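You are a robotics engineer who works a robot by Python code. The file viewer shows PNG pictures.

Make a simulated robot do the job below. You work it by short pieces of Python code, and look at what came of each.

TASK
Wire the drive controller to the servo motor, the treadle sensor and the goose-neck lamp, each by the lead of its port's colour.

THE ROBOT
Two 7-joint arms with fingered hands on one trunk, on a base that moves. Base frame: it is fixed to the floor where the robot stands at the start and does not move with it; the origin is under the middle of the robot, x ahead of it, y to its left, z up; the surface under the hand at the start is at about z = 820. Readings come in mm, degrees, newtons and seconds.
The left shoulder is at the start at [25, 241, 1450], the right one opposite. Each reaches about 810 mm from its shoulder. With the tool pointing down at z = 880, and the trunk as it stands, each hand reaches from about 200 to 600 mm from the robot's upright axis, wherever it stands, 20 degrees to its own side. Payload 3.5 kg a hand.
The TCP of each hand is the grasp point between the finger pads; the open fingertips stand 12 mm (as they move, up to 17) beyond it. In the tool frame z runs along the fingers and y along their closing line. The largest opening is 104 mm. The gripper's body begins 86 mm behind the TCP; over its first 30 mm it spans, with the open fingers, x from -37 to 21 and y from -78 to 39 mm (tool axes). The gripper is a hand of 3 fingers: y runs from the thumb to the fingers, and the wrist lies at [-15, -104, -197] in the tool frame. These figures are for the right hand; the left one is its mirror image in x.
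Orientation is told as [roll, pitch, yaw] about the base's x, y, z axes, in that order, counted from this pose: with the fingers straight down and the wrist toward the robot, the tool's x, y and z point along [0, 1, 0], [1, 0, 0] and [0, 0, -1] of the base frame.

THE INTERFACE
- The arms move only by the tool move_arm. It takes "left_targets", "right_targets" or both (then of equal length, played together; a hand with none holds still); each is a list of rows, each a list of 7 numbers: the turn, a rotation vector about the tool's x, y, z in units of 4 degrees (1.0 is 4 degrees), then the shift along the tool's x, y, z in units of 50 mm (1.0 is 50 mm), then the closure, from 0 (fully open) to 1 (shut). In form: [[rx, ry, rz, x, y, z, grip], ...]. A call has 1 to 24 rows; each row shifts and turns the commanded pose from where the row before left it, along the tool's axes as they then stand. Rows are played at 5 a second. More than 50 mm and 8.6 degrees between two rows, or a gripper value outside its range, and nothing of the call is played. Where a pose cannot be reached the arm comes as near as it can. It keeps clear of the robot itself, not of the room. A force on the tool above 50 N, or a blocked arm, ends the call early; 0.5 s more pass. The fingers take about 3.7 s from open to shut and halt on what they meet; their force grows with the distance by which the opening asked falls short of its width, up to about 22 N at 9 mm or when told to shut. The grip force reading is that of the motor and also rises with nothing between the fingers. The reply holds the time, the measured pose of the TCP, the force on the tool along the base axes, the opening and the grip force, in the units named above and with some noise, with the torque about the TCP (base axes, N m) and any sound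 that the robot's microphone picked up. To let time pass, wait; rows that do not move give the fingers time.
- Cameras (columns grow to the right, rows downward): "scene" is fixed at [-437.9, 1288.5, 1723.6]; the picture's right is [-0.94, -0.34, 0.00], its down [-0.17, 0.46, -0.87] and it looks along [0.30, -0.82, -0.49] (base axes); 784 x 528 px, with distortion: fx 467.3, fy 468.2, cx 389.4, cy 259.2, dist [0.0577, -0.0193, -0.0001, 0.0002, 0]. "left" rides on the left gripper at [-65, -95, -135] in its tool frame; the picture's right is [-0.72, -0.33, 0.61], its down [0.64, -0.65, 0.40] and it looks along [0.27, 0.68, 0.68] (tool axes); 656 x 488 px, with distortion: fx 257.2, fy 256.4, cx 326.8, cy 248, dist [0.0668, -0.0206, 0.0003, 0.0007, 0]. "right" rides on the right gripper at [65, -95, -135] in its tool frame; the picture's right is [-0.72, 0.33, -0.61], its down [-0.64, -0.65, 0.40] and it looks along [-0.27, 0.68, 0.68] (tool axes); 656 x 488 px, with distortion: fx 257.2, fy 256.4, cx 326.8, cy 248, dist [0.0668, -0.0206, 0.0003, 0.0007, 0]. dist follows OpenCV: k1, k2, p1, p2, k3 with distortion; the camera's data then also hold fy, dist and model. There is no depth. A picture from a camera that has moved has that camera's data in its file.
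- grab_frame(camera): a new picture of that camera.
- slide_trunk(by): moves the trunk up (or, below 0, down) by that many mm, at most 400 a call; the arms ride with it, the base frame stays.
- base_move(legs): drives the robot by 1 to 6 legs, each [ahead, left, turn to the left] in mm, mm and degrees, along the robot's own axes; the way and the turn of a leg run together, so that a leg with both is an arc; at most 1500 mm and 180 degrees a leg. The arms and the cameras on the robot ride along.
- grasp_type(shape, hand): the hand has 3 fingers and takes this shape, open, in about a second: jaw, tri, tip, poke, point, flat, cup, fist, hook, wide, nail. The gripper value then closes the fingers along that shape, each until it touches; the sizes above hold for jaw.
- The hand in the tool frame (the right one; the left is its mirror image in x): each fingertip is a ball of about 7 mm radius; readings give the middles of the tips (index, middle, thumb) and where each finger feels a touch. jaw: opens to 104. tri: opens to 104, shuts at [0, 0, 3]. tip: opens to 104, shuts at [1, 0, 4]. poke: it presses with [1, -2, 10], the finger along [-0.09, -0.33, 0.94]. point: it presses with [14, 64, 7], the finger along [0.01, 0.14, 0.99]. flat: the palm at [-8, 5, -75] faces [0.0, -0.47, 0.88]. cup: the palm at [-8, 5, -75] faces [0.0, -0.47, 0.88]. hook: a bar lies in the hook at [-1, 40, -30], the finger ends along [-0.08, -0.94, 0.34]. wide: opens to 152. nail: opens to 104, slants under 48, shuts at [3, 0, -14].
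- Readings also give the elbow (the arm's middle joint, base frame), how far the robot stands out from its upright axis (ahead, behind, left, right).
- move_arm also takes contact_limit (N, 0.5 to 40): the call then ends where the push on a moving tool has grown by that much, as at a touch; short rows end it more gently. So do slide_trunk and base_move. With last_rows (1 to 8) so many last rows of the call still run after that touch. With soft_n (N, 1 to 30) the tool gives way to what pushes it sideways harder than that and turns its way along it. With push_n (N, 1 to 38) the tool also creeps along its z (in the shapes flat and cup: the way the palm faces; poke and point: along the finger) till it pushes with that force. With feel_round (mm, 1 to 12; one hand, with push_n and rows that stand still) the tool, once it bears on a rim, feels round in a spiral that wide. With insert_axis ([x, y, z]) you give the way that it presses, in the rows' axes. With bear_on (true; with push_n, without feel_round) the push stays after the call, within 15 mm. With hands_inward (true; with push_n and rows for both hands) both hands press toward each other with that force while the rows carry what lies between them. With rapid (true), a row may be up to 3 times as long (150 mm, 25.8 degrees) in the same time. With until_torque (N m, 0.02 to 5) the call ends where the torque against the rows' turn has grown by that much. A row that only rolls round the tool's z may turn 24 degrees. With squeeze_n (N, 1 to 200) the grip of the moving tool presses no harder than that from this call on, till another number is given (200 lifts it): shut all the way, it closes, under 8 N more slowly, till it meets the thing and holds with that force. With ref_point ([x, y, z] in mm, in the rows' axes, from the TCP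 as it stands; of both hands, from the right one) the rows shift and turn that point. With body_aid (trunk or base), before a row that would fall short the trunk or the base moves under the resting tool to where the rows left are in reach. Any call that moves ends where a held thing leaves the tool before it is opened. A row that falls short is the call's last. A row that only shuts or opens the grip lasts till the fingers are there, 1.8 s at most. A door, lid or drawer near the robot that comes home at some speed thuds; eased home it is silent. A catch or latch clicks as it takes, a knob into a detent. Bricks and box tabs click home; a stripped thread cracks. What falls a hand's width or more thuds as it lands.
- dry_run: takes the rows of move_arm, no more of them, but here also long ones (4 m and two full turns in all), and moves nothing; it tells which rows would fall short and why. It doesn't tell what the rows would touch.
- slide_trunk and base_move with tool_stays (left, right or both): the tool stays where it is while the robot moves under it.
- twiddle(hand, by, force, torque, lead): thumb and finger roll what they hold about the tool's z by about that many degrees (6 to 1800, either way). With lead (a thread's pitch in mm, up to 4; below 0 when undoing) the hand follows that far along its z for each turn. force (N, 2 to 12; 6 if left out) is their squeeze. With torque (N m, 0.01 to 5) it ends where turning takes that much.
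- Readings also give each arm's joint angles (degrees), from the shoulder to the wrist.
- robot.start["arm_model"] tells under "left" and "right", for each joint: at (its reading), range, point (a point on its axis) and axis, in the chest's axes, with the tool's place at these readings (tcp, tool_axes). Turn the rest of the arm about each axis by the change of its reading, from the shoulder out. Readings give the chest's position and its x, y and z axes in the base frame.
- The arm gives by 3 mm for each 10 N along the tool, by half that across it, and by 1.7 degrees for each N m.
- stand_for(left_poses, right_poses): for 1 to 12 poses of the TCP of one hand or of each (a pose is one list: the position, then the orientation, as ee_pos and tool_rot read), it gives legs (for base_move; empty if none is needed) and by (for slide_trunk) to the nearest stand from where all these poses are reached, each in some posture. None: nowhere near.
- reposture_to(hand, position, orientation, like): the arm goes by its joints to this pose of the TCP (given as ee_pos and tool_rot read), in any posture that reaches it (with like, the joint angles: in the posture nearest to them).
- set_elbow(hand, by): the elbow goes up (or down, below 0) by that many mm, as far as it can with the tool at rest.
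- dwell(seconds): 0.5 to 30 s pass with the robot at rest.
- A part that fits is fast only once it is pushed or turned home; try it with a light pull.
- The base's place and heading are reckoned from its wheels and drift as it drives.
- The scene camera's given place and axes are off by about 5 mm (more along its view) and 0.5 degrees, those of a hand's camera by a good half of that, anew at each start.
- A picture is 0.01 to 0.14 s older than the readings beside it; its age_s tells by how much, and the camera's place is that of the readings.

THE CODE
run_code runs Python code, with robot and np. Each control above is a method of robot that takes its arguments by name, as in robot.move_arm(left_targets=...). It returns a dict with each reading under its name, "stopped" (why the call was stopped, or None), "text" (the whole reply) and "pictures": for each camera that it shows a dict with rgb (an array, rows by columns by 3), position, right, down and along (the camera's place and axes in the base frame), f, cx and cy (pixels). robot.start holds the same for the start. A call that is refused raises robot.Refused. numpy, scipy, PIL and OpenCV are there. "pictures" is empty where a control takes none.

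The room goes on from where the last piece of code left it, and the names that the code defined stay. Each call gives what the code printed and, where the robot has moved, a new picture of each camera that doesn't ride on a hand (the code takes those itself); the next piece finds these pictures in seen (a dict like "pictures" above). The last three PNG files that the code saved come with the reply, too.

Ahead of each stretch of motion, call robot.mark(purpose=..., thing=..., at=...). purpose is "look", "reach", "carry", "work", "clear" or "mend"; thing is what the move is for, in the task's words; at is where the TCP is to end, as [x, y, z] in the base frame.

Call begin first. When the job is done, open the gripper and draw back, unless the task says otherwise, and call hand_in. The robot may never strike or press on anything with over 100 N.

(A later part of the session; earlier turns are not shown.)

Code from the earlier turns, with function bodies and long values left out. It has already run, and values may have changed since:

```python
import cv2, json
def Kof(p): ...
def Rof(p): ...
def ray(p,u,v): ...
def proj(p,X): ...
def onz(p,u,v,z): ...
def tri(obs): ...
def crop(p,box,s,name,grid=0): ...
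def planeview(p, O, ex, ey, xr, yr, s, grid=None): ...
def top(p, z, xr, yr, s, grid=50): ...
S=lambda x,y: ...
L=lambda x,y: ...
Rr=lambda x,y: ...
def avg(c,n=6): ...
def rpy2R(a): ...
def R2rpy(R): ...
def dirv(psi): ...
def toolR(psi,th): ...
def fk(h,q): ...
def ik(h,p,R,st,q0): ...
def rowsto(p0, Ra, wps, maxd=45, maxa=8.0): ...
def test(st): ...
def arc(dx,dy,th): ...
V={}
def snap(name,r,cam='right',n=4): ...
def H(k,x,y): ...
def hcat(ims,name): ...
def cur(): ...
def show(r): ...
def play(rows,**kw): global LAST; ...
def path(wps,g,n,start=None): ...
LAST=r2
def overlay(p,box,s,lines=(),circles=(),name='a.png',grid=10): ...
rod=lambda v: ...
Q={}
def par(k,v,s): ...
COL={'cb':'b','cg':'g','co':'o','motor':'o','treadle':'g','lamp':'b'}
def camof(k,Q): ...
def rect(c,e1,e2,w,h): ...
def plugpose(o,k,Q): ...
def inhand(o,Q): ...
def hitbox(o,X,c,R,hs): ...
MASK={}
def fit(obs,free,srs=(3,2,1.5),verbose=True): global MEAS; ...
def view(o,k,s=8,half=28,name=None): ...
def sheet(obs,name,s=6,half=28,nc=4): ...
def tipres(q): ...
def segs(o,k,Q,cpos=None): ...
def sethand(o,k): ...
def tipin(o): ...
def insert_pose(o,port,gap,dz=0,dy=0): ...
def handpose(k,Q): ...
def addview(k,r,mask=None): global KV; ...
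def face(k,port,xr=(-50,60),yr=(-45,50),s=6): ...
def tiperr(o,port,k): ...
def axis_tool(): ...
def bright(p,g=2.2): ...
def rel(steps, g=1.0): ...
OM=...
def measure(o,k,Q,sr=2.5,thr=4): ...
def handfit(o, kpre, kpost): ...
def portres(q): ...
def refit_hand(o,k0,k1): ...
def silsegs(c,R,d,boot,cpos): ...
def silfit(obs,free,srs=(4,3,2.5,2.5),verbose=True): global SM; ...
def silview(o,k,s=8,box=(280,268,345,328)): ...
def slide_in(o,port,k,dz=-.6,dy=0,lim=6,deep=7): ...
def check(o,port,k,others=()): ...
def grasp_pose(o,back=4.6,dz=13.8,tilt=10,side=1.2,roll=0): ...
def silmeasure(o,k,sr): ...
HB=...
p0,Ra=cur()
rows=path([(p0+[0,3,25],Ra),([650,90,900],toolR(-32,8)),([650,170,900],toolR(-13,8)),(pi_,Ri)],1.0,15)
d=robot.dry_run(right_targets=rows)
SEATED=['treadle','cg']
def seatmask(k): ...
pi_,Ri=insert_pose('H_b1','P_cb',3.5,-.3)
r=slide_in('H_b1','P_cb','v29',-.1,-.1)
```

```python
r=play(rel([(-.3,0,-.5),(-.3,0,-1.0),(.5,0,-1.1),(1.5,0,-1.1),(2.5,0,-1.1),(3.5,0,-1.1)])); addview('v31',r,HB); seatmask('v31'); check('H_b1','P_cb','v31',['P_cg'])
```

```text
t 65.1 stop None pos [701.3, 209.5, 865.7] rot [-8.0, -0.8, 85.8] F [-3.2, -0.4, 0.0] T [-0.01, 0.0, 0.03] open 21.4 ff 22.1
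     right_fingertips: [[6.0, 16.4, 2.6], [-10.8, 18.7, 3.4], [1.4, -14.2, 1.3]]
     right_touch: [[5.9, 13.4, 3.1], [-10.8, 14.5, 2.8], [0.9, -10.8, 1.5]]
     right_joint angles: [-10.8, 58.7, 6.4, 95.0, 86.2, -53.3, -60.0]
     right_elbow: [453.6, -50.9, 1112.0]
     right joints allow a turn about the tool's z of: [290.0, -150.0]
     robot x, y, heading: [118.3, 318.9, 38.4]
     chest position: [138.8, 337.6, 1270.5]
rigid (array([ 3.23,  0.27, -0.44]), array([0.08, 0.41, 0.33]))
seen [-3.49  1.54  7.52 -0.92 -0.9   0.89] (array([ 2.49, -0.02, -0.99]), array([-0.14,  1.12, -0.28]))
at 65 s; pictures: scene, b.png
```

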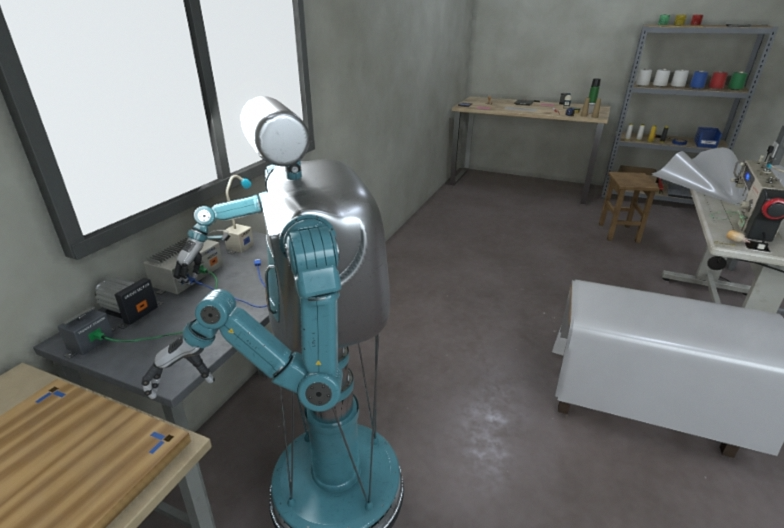

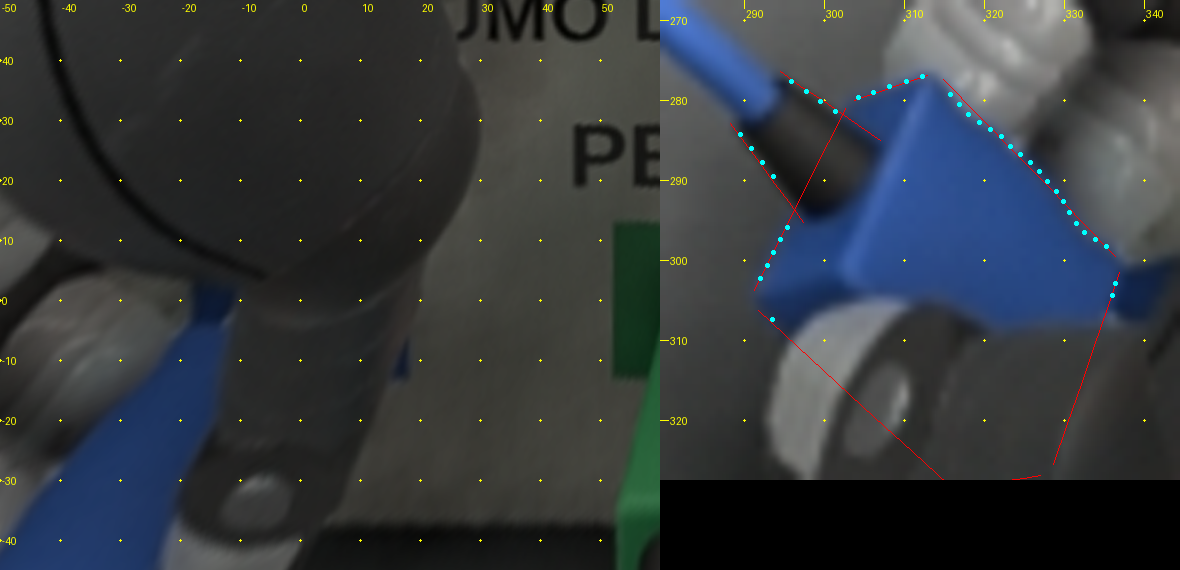

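```python
r=play(rel([(x,0,0) for x in np.linspace(1.5,13.5,9)]),contact_limit=16); addview('v32',r,HB); seatmask('v32'); check('H_b1','P_cb','v32',['P_cg'])
```

```text
t 67.2 stop None pos [708.7, 209.2, 866.1] rot [-7.6, -0.7, 86.0] F [-12.7, 1.2, 1.3] T [-0.03, 0.0, 0.08] open 21.5 ff 21.8
     right_fingertips: [[6.0, 16.4, 2.6], [-10.6, 18.0, 2.7], [1.7, -14.2, 2.1]]
     right_touch: [[6.3, 13.3, 2.9], [-11.2, 14.2, 3.3], [1.0, -10.6, 3.1]]
     right_joint angles: [-7.3, 58.6, 4.5, 92.0, 87.2, -54.8, -61.7]
     right_elbow: [458.9, -42.6, 1110.6]
     right joints allow a turn about the tool's z of: [290.0, -140.0]
     robot x, y, heading: [118.3, 318.9, 38.4]
     chest position: [137.1, 337.5, 1270.9]
     heard: snap
rigid (array([11.43,  1.04, -0.74]), array([0.07, 0.82, 0.58]))
seen [-2.48  1.48  7.52 -0.94 -1.4  -0.84] (array([ 9.69, -0.02, -1.21]), array([-0.21,  1.04, -1.75]))
at 67 s; pictures: scene, b.png
```

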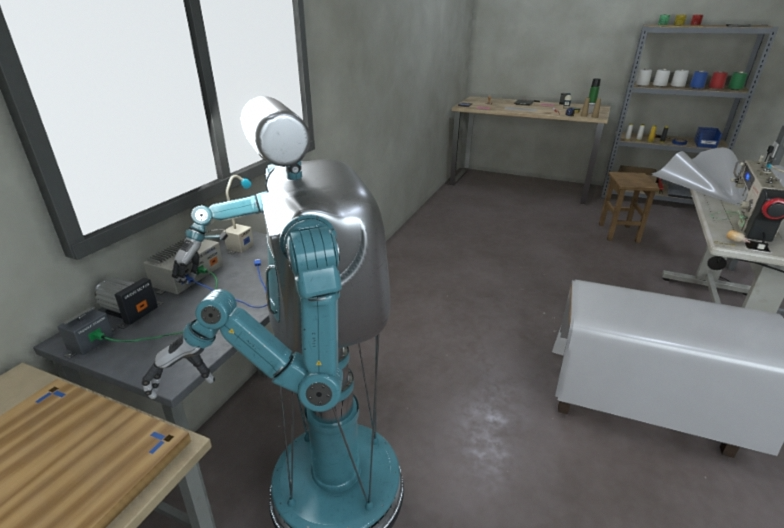

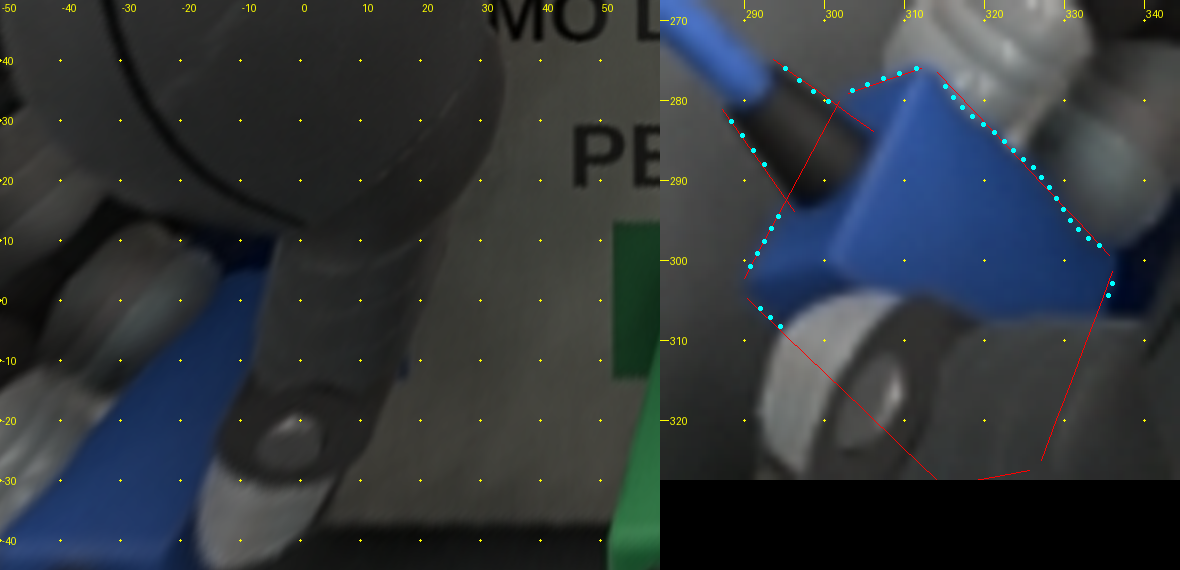

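```python
def pull_release(o,port,k,mask,others,g,thing):
    global r
    F=-np.array(LAST['right_ft_force'])@dirv(Q['yaw'][0]); b=(F+3.5)*0.65
    r=play(rel([(-b*x,0,0) for x in (.27,.53,.75,.91,1)])+[[0,0,0,0,0,0,1.0]]*2); addview(k,r,mask); seatmask(k); check(o,port,k,others)
    dep=tiperr('H_'+o[2]+'x',port,k)[0][0]; Fm=r['right_mean force'][0]
    if Fm>1.8 and dep>8.5:
        robot.mark(purpose='clear',thing=thing,at=[float(x) for x in cur()[0]+[-12,0,28]])
        r=play(rel([(Fm*.65,0,0)])+[[0,0,0,0,0,0,g]]); SEATED.append(port[2:]); addview(k+'o',r,OM); return True
print(pull_release('H_b1','P_cb','v33',HB,['P_cg'],0.62,'blue plug in the drive controller'))
ps=avg('scene'); crop(ps,(130,200,300,340),7,'a.png')
```

```text
t 68.6 stop None pos [707.0, 209.3, 865.6] rot [-8.1, -0.7, 85.6] F [2.0, -0.8, 0.0] T [0.04, 0.01, -0.04] open 20.9 ff 21.7
     right_mean force: [1.96, -1.17, 0.13]
     right_fingertips: [[5.0, 16.7, 2.7], [-11.0, 19.1, 3.1], [-1.1, -13.3, 2.9]]
     right_touch: [[5.0, 13.1, 2.8], [-10.7, 13.4, 3.1], [-1.0, -10.7, 2.7]]
     right_joint angles: [-9.6, 58.7, 5.9, 93.9, 86.3, -53.5, -60.5]
     right_elbow: [455.5, -48.5, 1112.9]
     right joints allow a turn about the tool's z of: [290.0, -150.0]
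     robot x, y, heading: [118.4, 318.9, 38.4]
     chest position: [140.0, 337.8, 1270.4]
rigid (array([ 9.01, -0.2 , -0.79]), array([0.03, 0.31, 0.22]))
seen [-4.92  1.23  7.45 -0.91 -0.83  2.53] (array([ 9.68, -0.15, -1.1 ]), array([-0.15,  1.07,  1.26]))
t 70.0 stop None pos [706.8, 209.3, 865.5] rot [-8.0, -0.7, 85.7] F [-0.9, 0.2, 0.1] T [-0.01, -0.01, 0.02] open 38.7 ff 0.1
     right_fingertips: [[6.8, 25.7, 4.3], [-11.8, 26.0, 4.2], [-1.0, -27.4, 1.8]]
     right_joint angles: [-9.5, 58.7, 5.8, 93.7, 86.4, -53.7, -60.7]
     right_elbow: [456.1, -50.2, 1112.3]
     right joints allow a turn about the tool's z of: [290.0, -150.0]
     robot x, y, heading: [118.3, 318.9, 38.4]
     chest position: [139.7, 337.9, 1270.4]
True
at 70 s; pictures: scene, b.png, a.png
```

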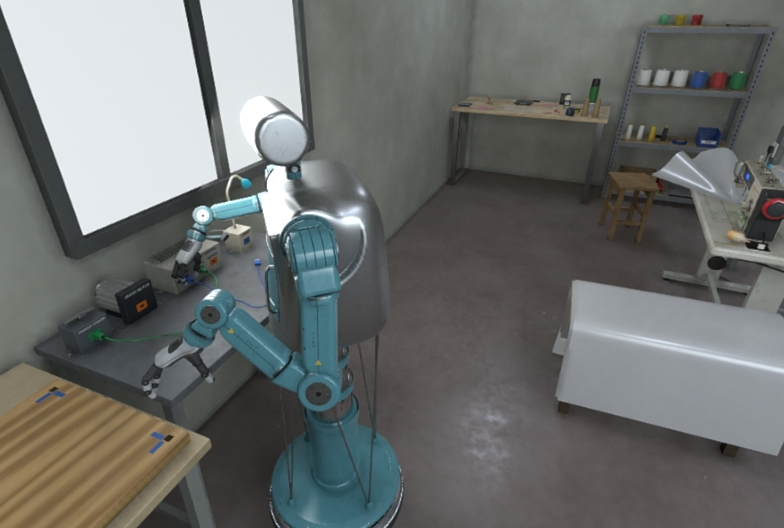

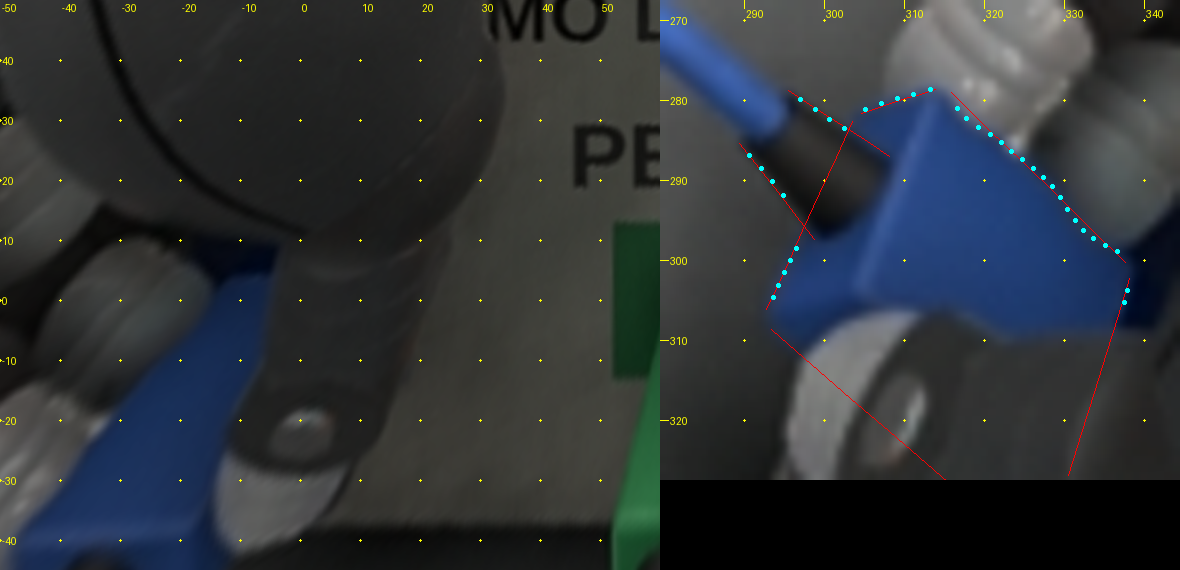

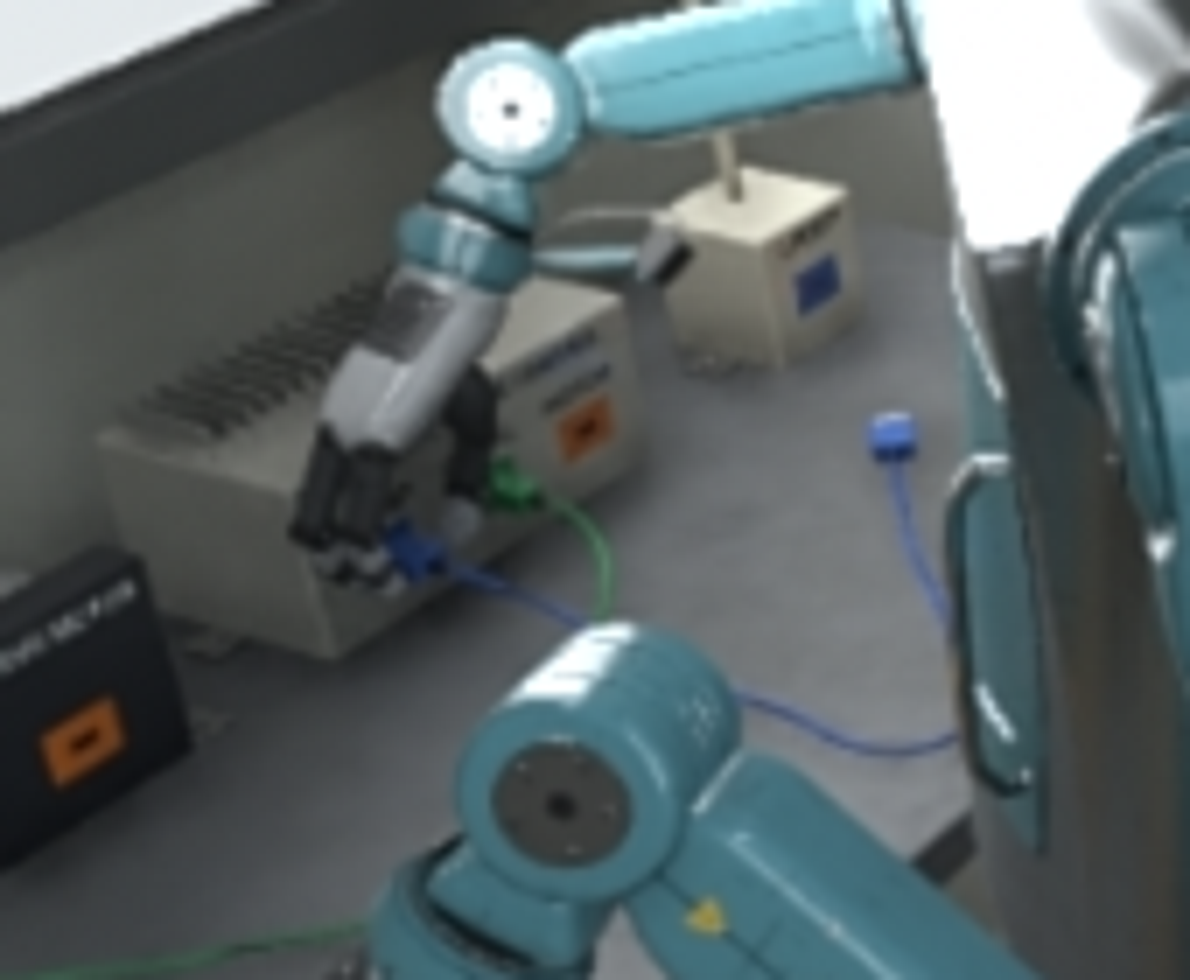

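```python
par('dim_o',[27.7,20.3,13,9.9,14.1,5.9,1.38],[.2,1,1,.5,1,.3,.05])
pg,Rg=grasp_pose('T_o1',back=4.8,dz=13.2,tilt=9,roll=.5)
robot.mark(purpose='reach',thing='orange lead, first plug',at=[float(x) for x in pg])
p0,Ra=cur()
rows=path([(p0+[-14,0,30],Ra),([645,40,908],toolR(-28,9)),(pg+[-3,3,50],Rg)],0.62,16)
d=robot.dry_run(right_targets=rows); print(d['text'],len(rows))
if 'every row' in d['text']:
    r=play(rows); addview('v34',r,OM); crop(V['v34'],(0,0,656,488),2,'a.png',50)
    sheet([('T_o1','v34'),('T_o2','v34')],'b.png',s=8,half=42)
```

```text
every row is in reach
right fingertips at the last pose, as now bent (base frame): [[627.0, -129.0, 880.0], [638.0, -143.0, 882.0], [590.0, -168.0, 882.0]] 16
t 73.6 stop None pos [610.1, -149.9, 883.7] rot [-9.0, -0.8, 38.8] F [-0.1, 0.7, 0.9] T [0.0, -0.05, 0.01] open 39.7 ff 0.0
     right_fingertips: [[6.8, 25.7, 4.3], [-11.8, 26.0, 4.2], [-1.0, -27.4, 1.8]]
     right_joint angles: [-48.8, 30.4, 67.3, 85.9, 90.0, -60.5, -69.2]
     right_elbow: [263.4, -92.6, 1113.0]
     right joints allow a turn about the tool's z of: [290.0, -140.0]
     robot x, y, heading: [118.3, 318.9, 38.4]
     chest position: [139.8, 337.8, 1270.4]
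at 74 s; pictures: scene, a.png, b.png
```

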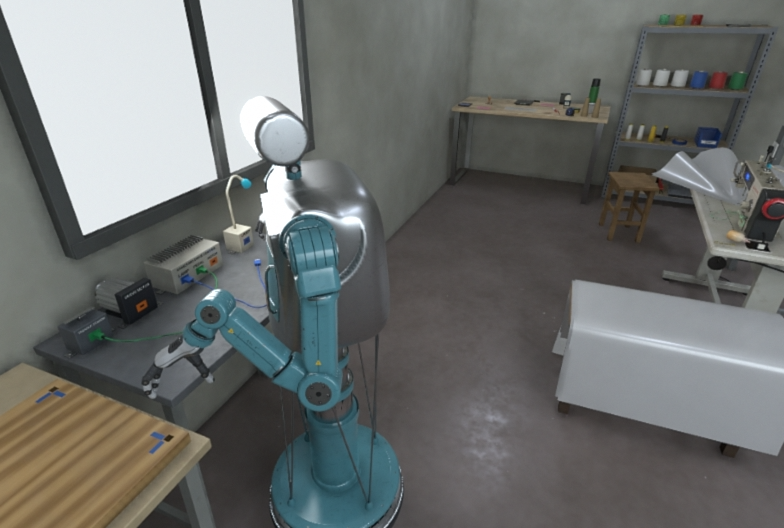

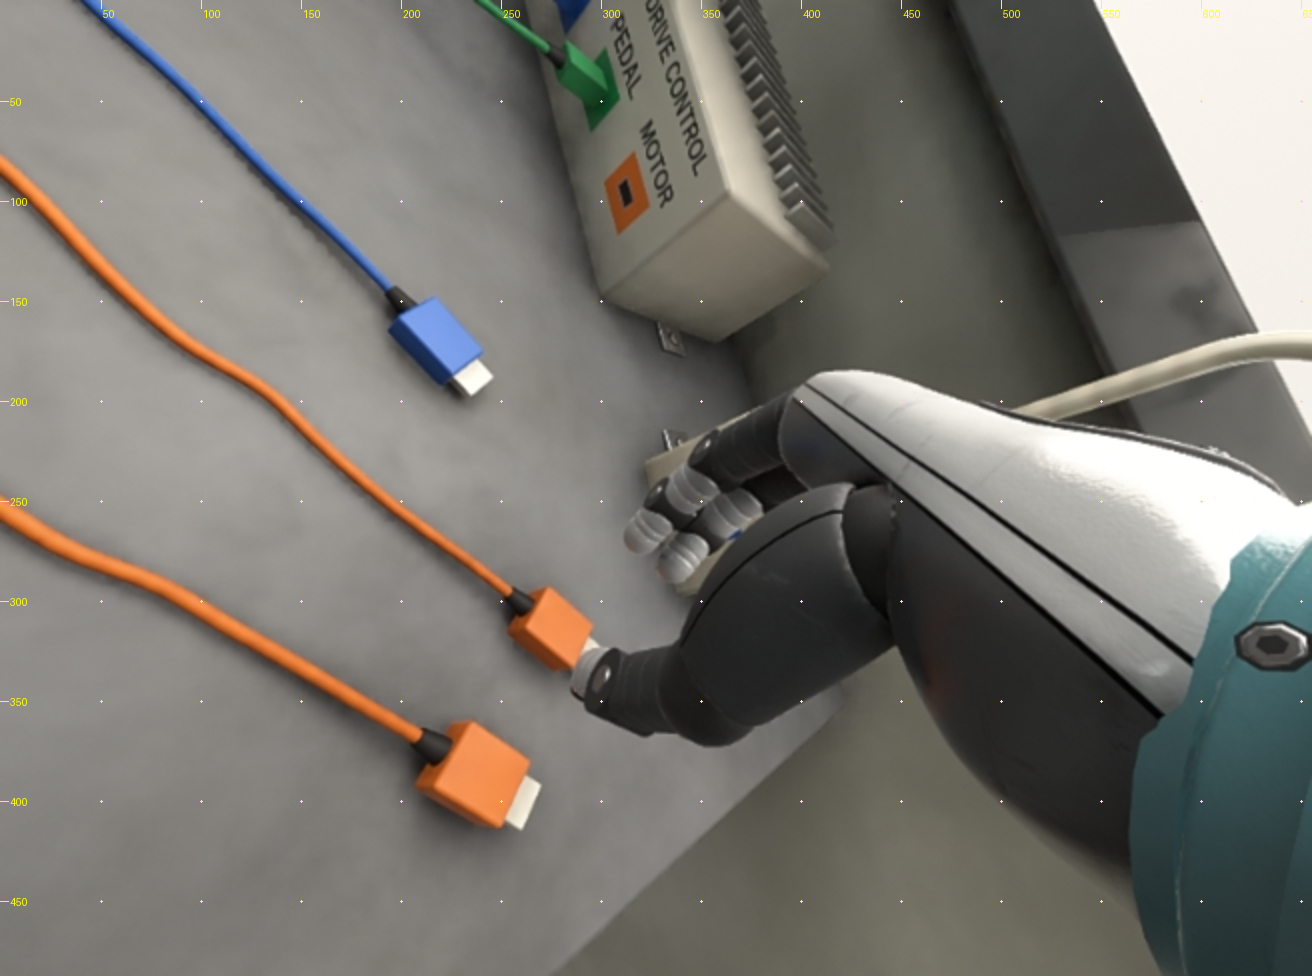

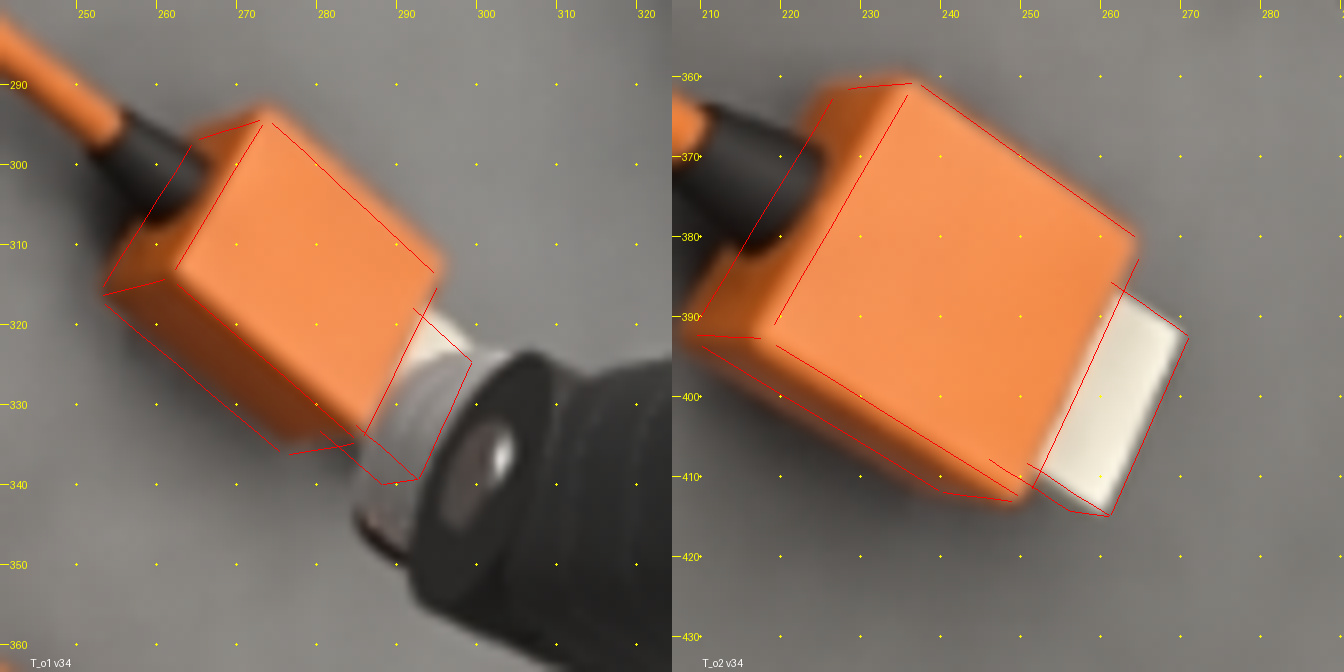

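```python
seatmask('v34'); par('T_b3',Q['T_b2'],[5,5,5])
for o in ['T_o1','T_o2']: par(o,Q[o],[3,3,3])
par('dim_o',[27.7,20.3,12.3,9.9,14.1,5.9,1.38],[.2,1,.5,.5,1,.3,.05])
fit([(o,'v34') for o in ['T_o1','T_o2','T_b3','P_co','P_cg']],['V_v34','T_o1','T_o2','T_b3','dim_o'],srs=(4,3,2,1.5),verbose=2)
par('dim_o',Q['dim_o'],[.2,.5,.4,.01,.01,.01,.01])
for o in ['T_o1','T_o2']: par(o,Q[o],[.3,.3,.3])
silfit([('T_o1','v34'),('T_o2','v34')],['dim_o','T_o1','T_o2'])
pg,Rg=grasp_pose('T_o1',back=4.8,dz=13.0,tilt=9,roll=.5); print(pg)
r=play(path([(pg+[0,0,14],Rg),(pg,Rg)],0.70,6,start=handpose('v34',Q))); addview('v35',r,MASK['v26'][0]); seatmask('v35')
fit([(o,'v35') for o in ['T_o2','T_b3','P_co','P_lamp']],['V_v35'],srs=(3,2,1.5),verbose=2)
print(handpose('v35',Q)[0]-pg); sethand('o1','v35'); par('H_o1',Q['H_o1'],[1,2,.3,.5,.7,5]); silfit([('H_o1','v35')],['H_o1'])
hcat([view('T_o1','v35',8,45),silview('H_o1','v35')],'a.png')
```

```text
cost 49.2 n 307
  V_v34 [-0.01  0.17  0.31  0.08 -0.02  0.04] +- [0.29 0.25 0.23 0.04 0.06 0.04]
  T_o1 [ 618.79 -153.54  -49.86] +- [0.42 0.26 0.4 ]
  T_o2 [ 575.78 -189.78  -49.97] +- [0.36 0.3  0.17]
  T_b3 [599.61 -27.88 -52.56] +- [0.2  0.22 0.3 ]
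  dim_o [28.25 21.02 13.04  9.8  14.09  5.84  1.36] +- [0.1  0.08 0.41 0.17 0.15 0.28 0.05]
  {'T_o1@v34': (43, 0.06), 'T_o2@v34': (81, 0.07), 'T_b3@v34': (65, 0.05), 'P_co@v34': (53, 0.07), 'P_cg@v34': (31, 0.05)}
cost 50.6 136 [('dim_o', array([27.91, 20.21, 13.89,  9.8 , 14.09,  5.84,  1.36]), array([0.11, 0.08, 0.17, 0.01, 0.01, 0.01, 0.01])), ('T_o1', array([ 618.36, -153.57,  -49.97]), array([0.11, 0.07, 0.26])), ('T_o2', array([ 575.89, -189.25,  -49.78]), array([0.07, 0.05, 0.19]))]
[ 614.36 -150.67  833.15]
t 75.2 stop None pos [613.8, -149.8, 833.1] rot [-9.2, -0.5, 39.6] F [0.4, -0.2, 2.1] T [0.06, 0.0, 0.0] open 30.9 ff 0.1
     right_fingertips: [[6.0, 21.6, 3.2], [-11.3, 23.3, 3.9], [-0.3, -24.1, 3.1]]
     right_touch: [[9.8, 23.3, 11.7], -, -]
     right_joint angles: [-42.7, 30.8, 61.9, 77.3, 89.3, -58.0, -76.8]
     right_elbow: [278.2, -81.7, 1092.4]
     right joints allow a turn about the tool's z of: [280.0, -130.0]
     robot x, y, heading: [118.3, 318.9, 38.4]
     chest position: [139.6, 338.0, 1270.4]
cost 109.4 n 253
  V_v35 [ 1.58 -0.74 -1.3   0.13  0.01  0.11] +- [0.06 0.03 0.07 0.03 0.04 0.02]
  {'T_o2@v35': (99, 0.33), 'T_b3@v35': (73, 0.18), 'P_co@v35': (63, 0.07)}
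[ 0.81  0.59 -0.18]
[-3.75  0.17  6.54 -0.58 -0.95  0.32]
cost 9.5 48 [('H_o1', array([-3.58,  0.51,  6.18, -0.34, -0.49,  1.11]), array([0.14, 0.2 , 0.26, 0.47, 0.52, 0.54]))]
at 75 s; pictures: scene, a.png
```

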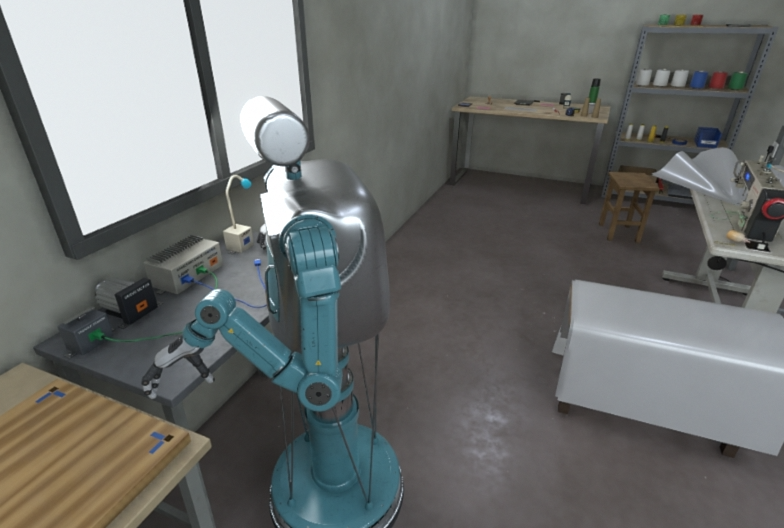

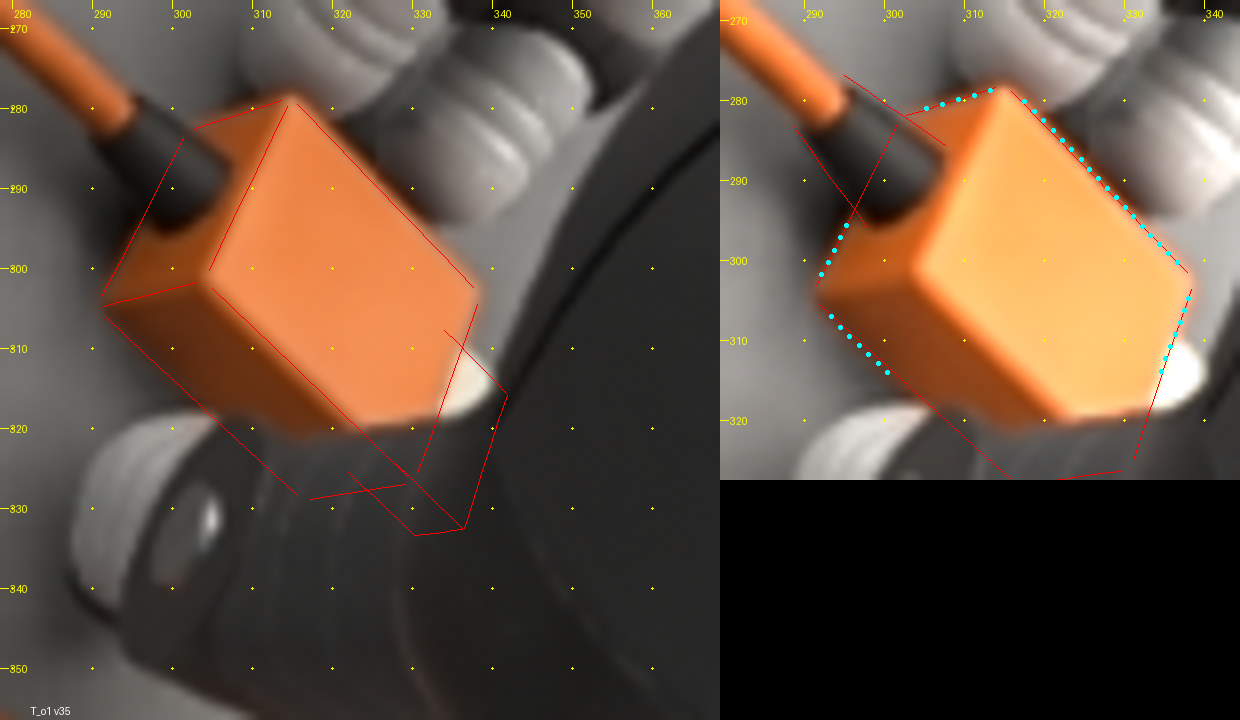

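```python
r=play(rowsto(*handpose('v35',Q),[(pg+[0,0,.2],Rg,0.76)])+[[0,0,0,0,0,0,1.0]]*2); addview('v36',r,[(x,y-1.5) if y<315 and x<345 else (x,y) for x,y in HB]); HO=MASK['v36'][0]; seatmask('v36')
par('dim_o',[27.9,20.7,13.2,9.8,14.1,5.85,1.38],[.2,.5,.6,.2,.2,.2,.05])
for o in ['T_o1','T_o2','T_b3']: par(o,Q[o],[2,2,2])
fit([(o,k) for o in ['T_o2','T_b3','P_co'] for k in ['v34','v35','v36']]+[('T_o1','v34'),('T_o1','v35'),('P_cg','v34')],['V_v34','V_v35','V_v36','T_o1','T_o2','T_b3','dim_o'],verbose=2)
par('dim_o',Q['dim_o'],[.3,.3,.1,.01,.01,.01,.01])
silfit([(o,k) for o in ['T_o1','T_o2'] for k in ['v34','v35']],['dim_o'])
sethand('o1','v36'); par('H_o1',Q['H_o1'],[1,2,.3,.5,.7,5]); silfit([('H_o1','v36')],['H_o1'])
robot.mark(purpose='carry',thing='orange lead, first plug, to the servo motor',at=[float(x) for x in insert_pose('H_o1','P_motor',3)[0]])
p0,Ra=cur()
rows=path([(p0+[2,2,28],Ra),([640,-60,915],toolR(-36,9)),([650,130,925],toolR(-12,9))],1.0,14)
d=robot.dry_run(right_targets=rows); print(d['text'],len(rows))
if 'every row' in d['text'] and r['right_opening']>15:
    r=play(rows); addview('v37',r,HO); crop(V['v37'],(0,0,656,488),2,'a.png',50)
    crop(avg('scene'),(130,200,300,340),7,'b.png')
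```

```text
t 76.3 stop None pos [613.6, -152.5, 833.8] rot [-9.0, 0.1, 40.0] F [-0.7, -0.1, 0.4] T [0.0, 0.02, 0.0] open 21.0 ff 21.8
     right_mean force: [0.19, 0.53, -0.14]
     right_fingertips: [[5.2, 15.3, 3.4], [-11.2, 17.4, 3.4], [0.2, -14.6, 2.1]]
     right_touch: [[6.0, 11.5, 2.6], [-11.0, 12.6, 2.6], [1.4, -9.4, 2.7]]
     right_joint angles: [-43.0, 31.1, 61.9, 77.2, 89.3, -58.4, -76.9]
     right_elbow: [276.4, -81.8, 1094.1]
     right joints allow a turn about the tool's z of: [280.0, -130.0]
     robot x, y, heading: [118.3, 318.9, 38.4]
     chest position: [139.7, 337.9, 1270.4]
cost 150.7 n 849
  V_v34 [-0.07  0.32  0.51  0.03 -0.01  0.01] +- [0.18 0.16 0.16 0.04 0.05 0.03]
  V_v35 [ 0.8  -0.78 -0.71  0.02  0.03 -0.03] +- [0.18 0.15 0.12 0.04 0.04 0.03]
  V_v36 [-0.03  0.69 -0.56  0.05 -0.07  0.01] +- [0.18 0.15 0.13 0.04 0.04 0.03]
  T_o1 [ 618.32 -153.45  -49.58] +- [0.29 0.16 0.26]
  T_o2 [ 575.41 -189.49  -49.82] +- [0.24 0.19 0.09]
  T_b3 [599.57 -27.63 -52.61] +- [0.13 0.14 0.16]
  dim_o [28.25 21.02 13.85  9.97 14.05  5.98  1.35] +- [0.07 0.05 0.26 0.1  0.08 0.18 0.05]
  {'T_o2@v34': (82, 0.07), 'T_o2@v35': (103, 0.08), 'T_o2@v36': (100, 0.07), 'T_b3@v34': (65, 0.06), 'T_b3@v35': (77, 0.19), 'T_b3@v36': (77, 0.16), 'P_co@v34': (53, 0.07), 'P_co@v35': (64, 0.08), 'P_co@v36': (62, 0.09), 'T_o1@v34': (43, 0.05), 'T_o1@v35': (46, 0.09), 'P_cg@v34': (31, 0.07)}
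cost 57.6 271 [('dim_o', array([27.74, 20.77, 14.17,  9.97, 14.05,  5.98,  1.35]), array([0.06, 0.04, 0.04, 0.01, 0.01, 0.01, 0.01]))]
[-4.02  2.36  7.74 -0.01 -1.03  0.36]
cost 8.1 34 [('H_o1', array([-4.99,  1.36,  7.74, -0.04, -0.83,  1.12]), array([0.16, 0.25, 0.29, 0.48, 0.65, 0.83]))]
every row is in reach
right fingertips at the last pose, as now bent (base frame): [[646.0, 148.0, 922.0], [663.0, 146.0, 924.0], [646.0, 117.0, 924.0]] 14
t 79.5 stop None pos [647.1, 131.4, 925.4] rot [-9.2, -0.1, 77.8] F [-0.3, -0.2, -1.0] T [-0.01, 0.01, -0.02] open 20.8 ff 21.6
     right_fingertips: [[5.2, 15.3, 3.4], [-11.2, 17.4, 3.4], [0.2, -14.6, 2.1]]
     right_touch: [[6.3, 12.6, 3.1], [-10.9, 12.1, 3.1], [0.6, -9.1, 1.8]]
     right_joint angles: [-40.0, 48.8, 42.4, 114.4, 83.0, -61.5, -53.3]
     right_elbow: [361.5, -97.1, 1123.6]
     right joints allow a turn about the tool's z of: [330.0, -170.0]
     robot x, y, heading: [118.3, 318.9, 38.4]
     chest position: [139.9, 338.0, 1270.0]
at 80 s; pictures: scene, a.png, b.png
```

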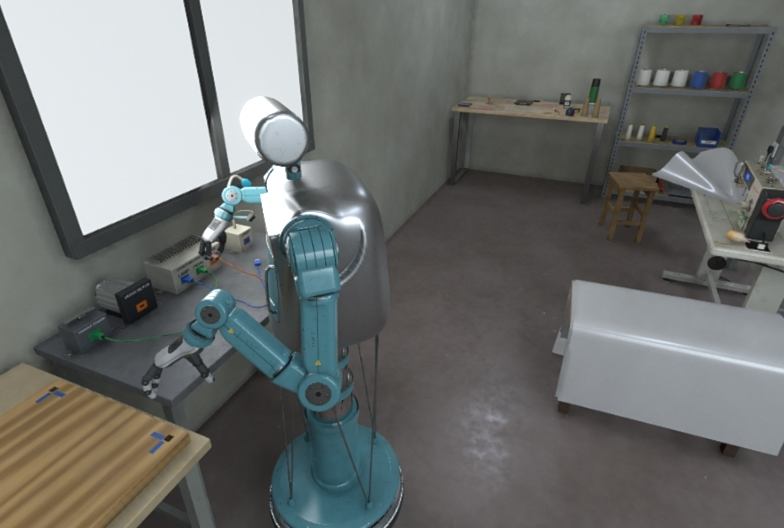

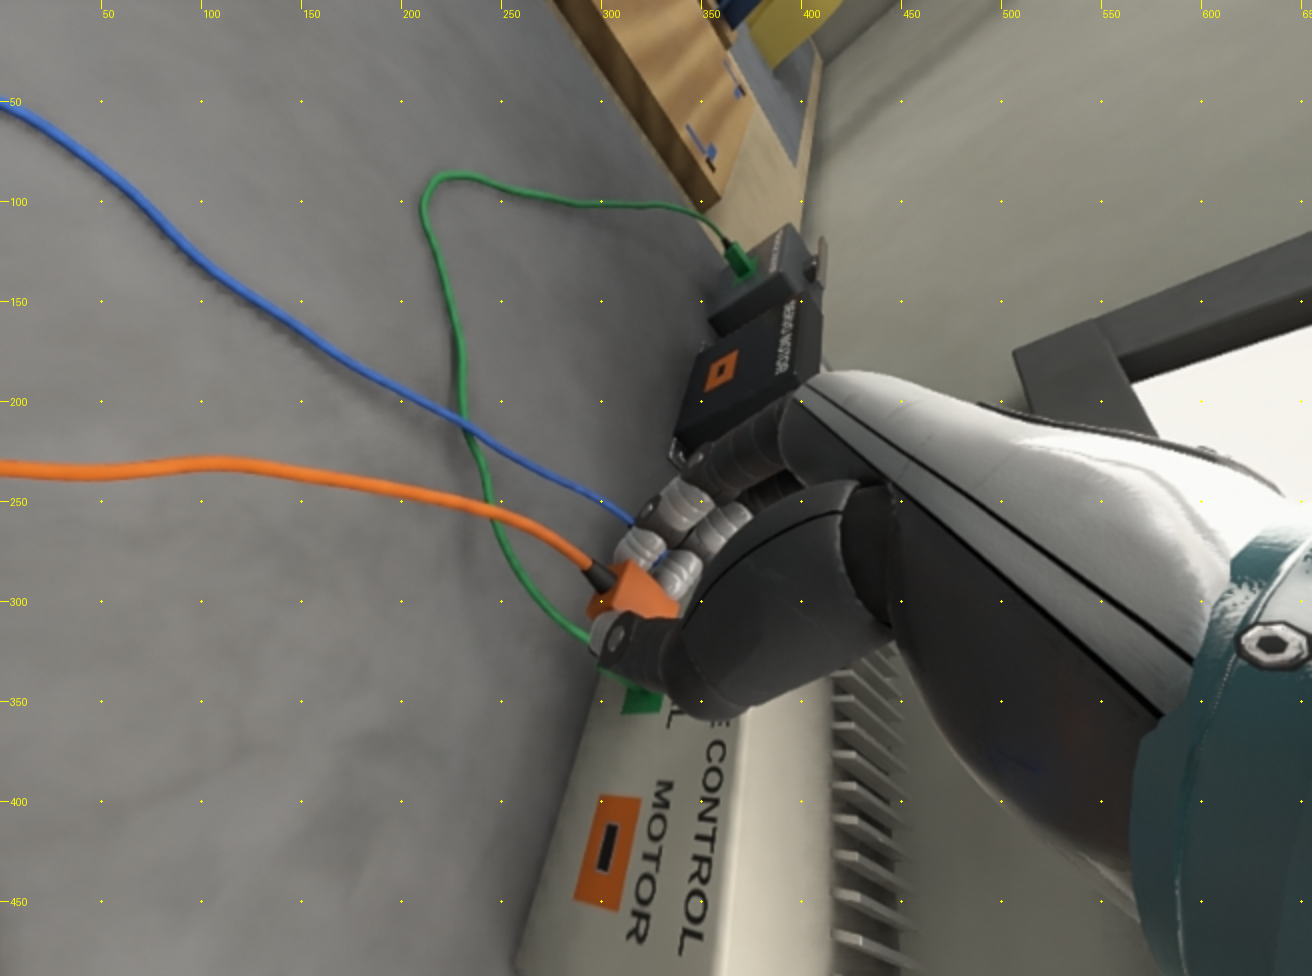

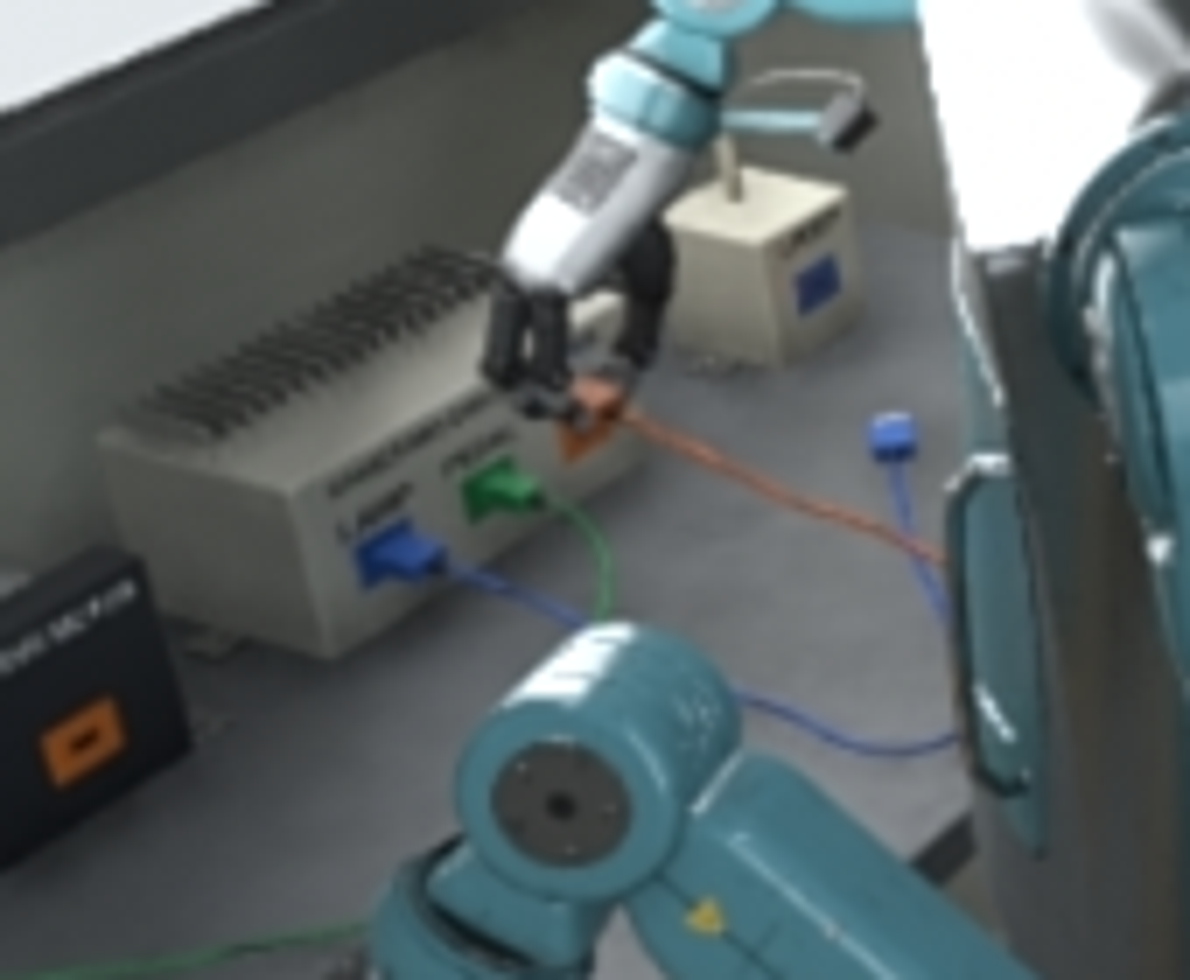

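```python
silfit([('H_o1','v37')],['H_o1'])
pi_,Ri=insert_pose('H_o1','P_motor',50,6); print(pi_,R2rpy(Ri))
rows=path([([648,270,922],toolR(-4,9)),([650,360,895],toolR(-4,9)),(pi_,Ri)],1.0,15)
d=robot.dry_run(right_targets=rows); print(d['text'],len(rows))
if 'every row' in d['text']:
    r=play(rows); addview('v38',r,HO); crop(V['v38'],(0,0,656,488),2,'a.png',50)
    check('H_o1','P_motor','v38'); print(Q['V_v38'])
    crop(avg('scene'),(100,200,300,360),6,'c.png')
```

```text
cost 9.9 42 [('H_o1', array([-5.23,  1.34,  7.76, -0.08, -0.71,  1.41]), array([0.15, 0.24, 0.29, 0.48, 0.65, 0.57]))]
[654.57 392.75 873.72] [-9.29 -0.07 85.51]
every row is in reach
right fingertips at the last pose, as now bent (base frame): [[651.0, 409.0, 870.0], [668.0, 409.0, 873.0], [654.0, 379.0, 872.0]] 15
t 82.9 stop None pos [655.5, 392.5, 874.3] rot [-9.3, 0.0, 86.1] F [0.1, 0.3, 0.3] T [0.0, 0.02, 0.0] open 20.8 ff 22.1
     right_fingertips: [[5.2, 15.3, 3.4], [-11.2, 17.4, 3.4], [0.2, -14.6, 2.1]]
     right_touch: [[5.7, 10.7, 3.4], [-10.7, 12.2, 3.5], [0.3, -9.5, 1.7]]
     right_joint angles: [17.3, 43.9, -21.3, 103.9, 53.3, -60.1, -27.5]
     right_elbow: [486.8, 48.2, 1056.2]
     right joints allow a turn about the tool's z of: [110.0, -170.0]
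     robot x, y, heading: [118.3, 318.9, 38.4]
     chest position: [139.8, 338.0, 1270.4]
rigid (array([-50.07,   1.48,   5.95]), array([-0.08,  0.06,  0.65]))
seen [-5.09  1.34  7.84 -0.15 -0.06  2.07] (array([-50.2 ,   1.75,   5.59]), array([-0.15,  0.71,  1.3 ]))
[-1.11  1.4  -0.79  0.01  0.03  0.03]
at 83 s; pictures: scene, a.png, b.png, c.png
```

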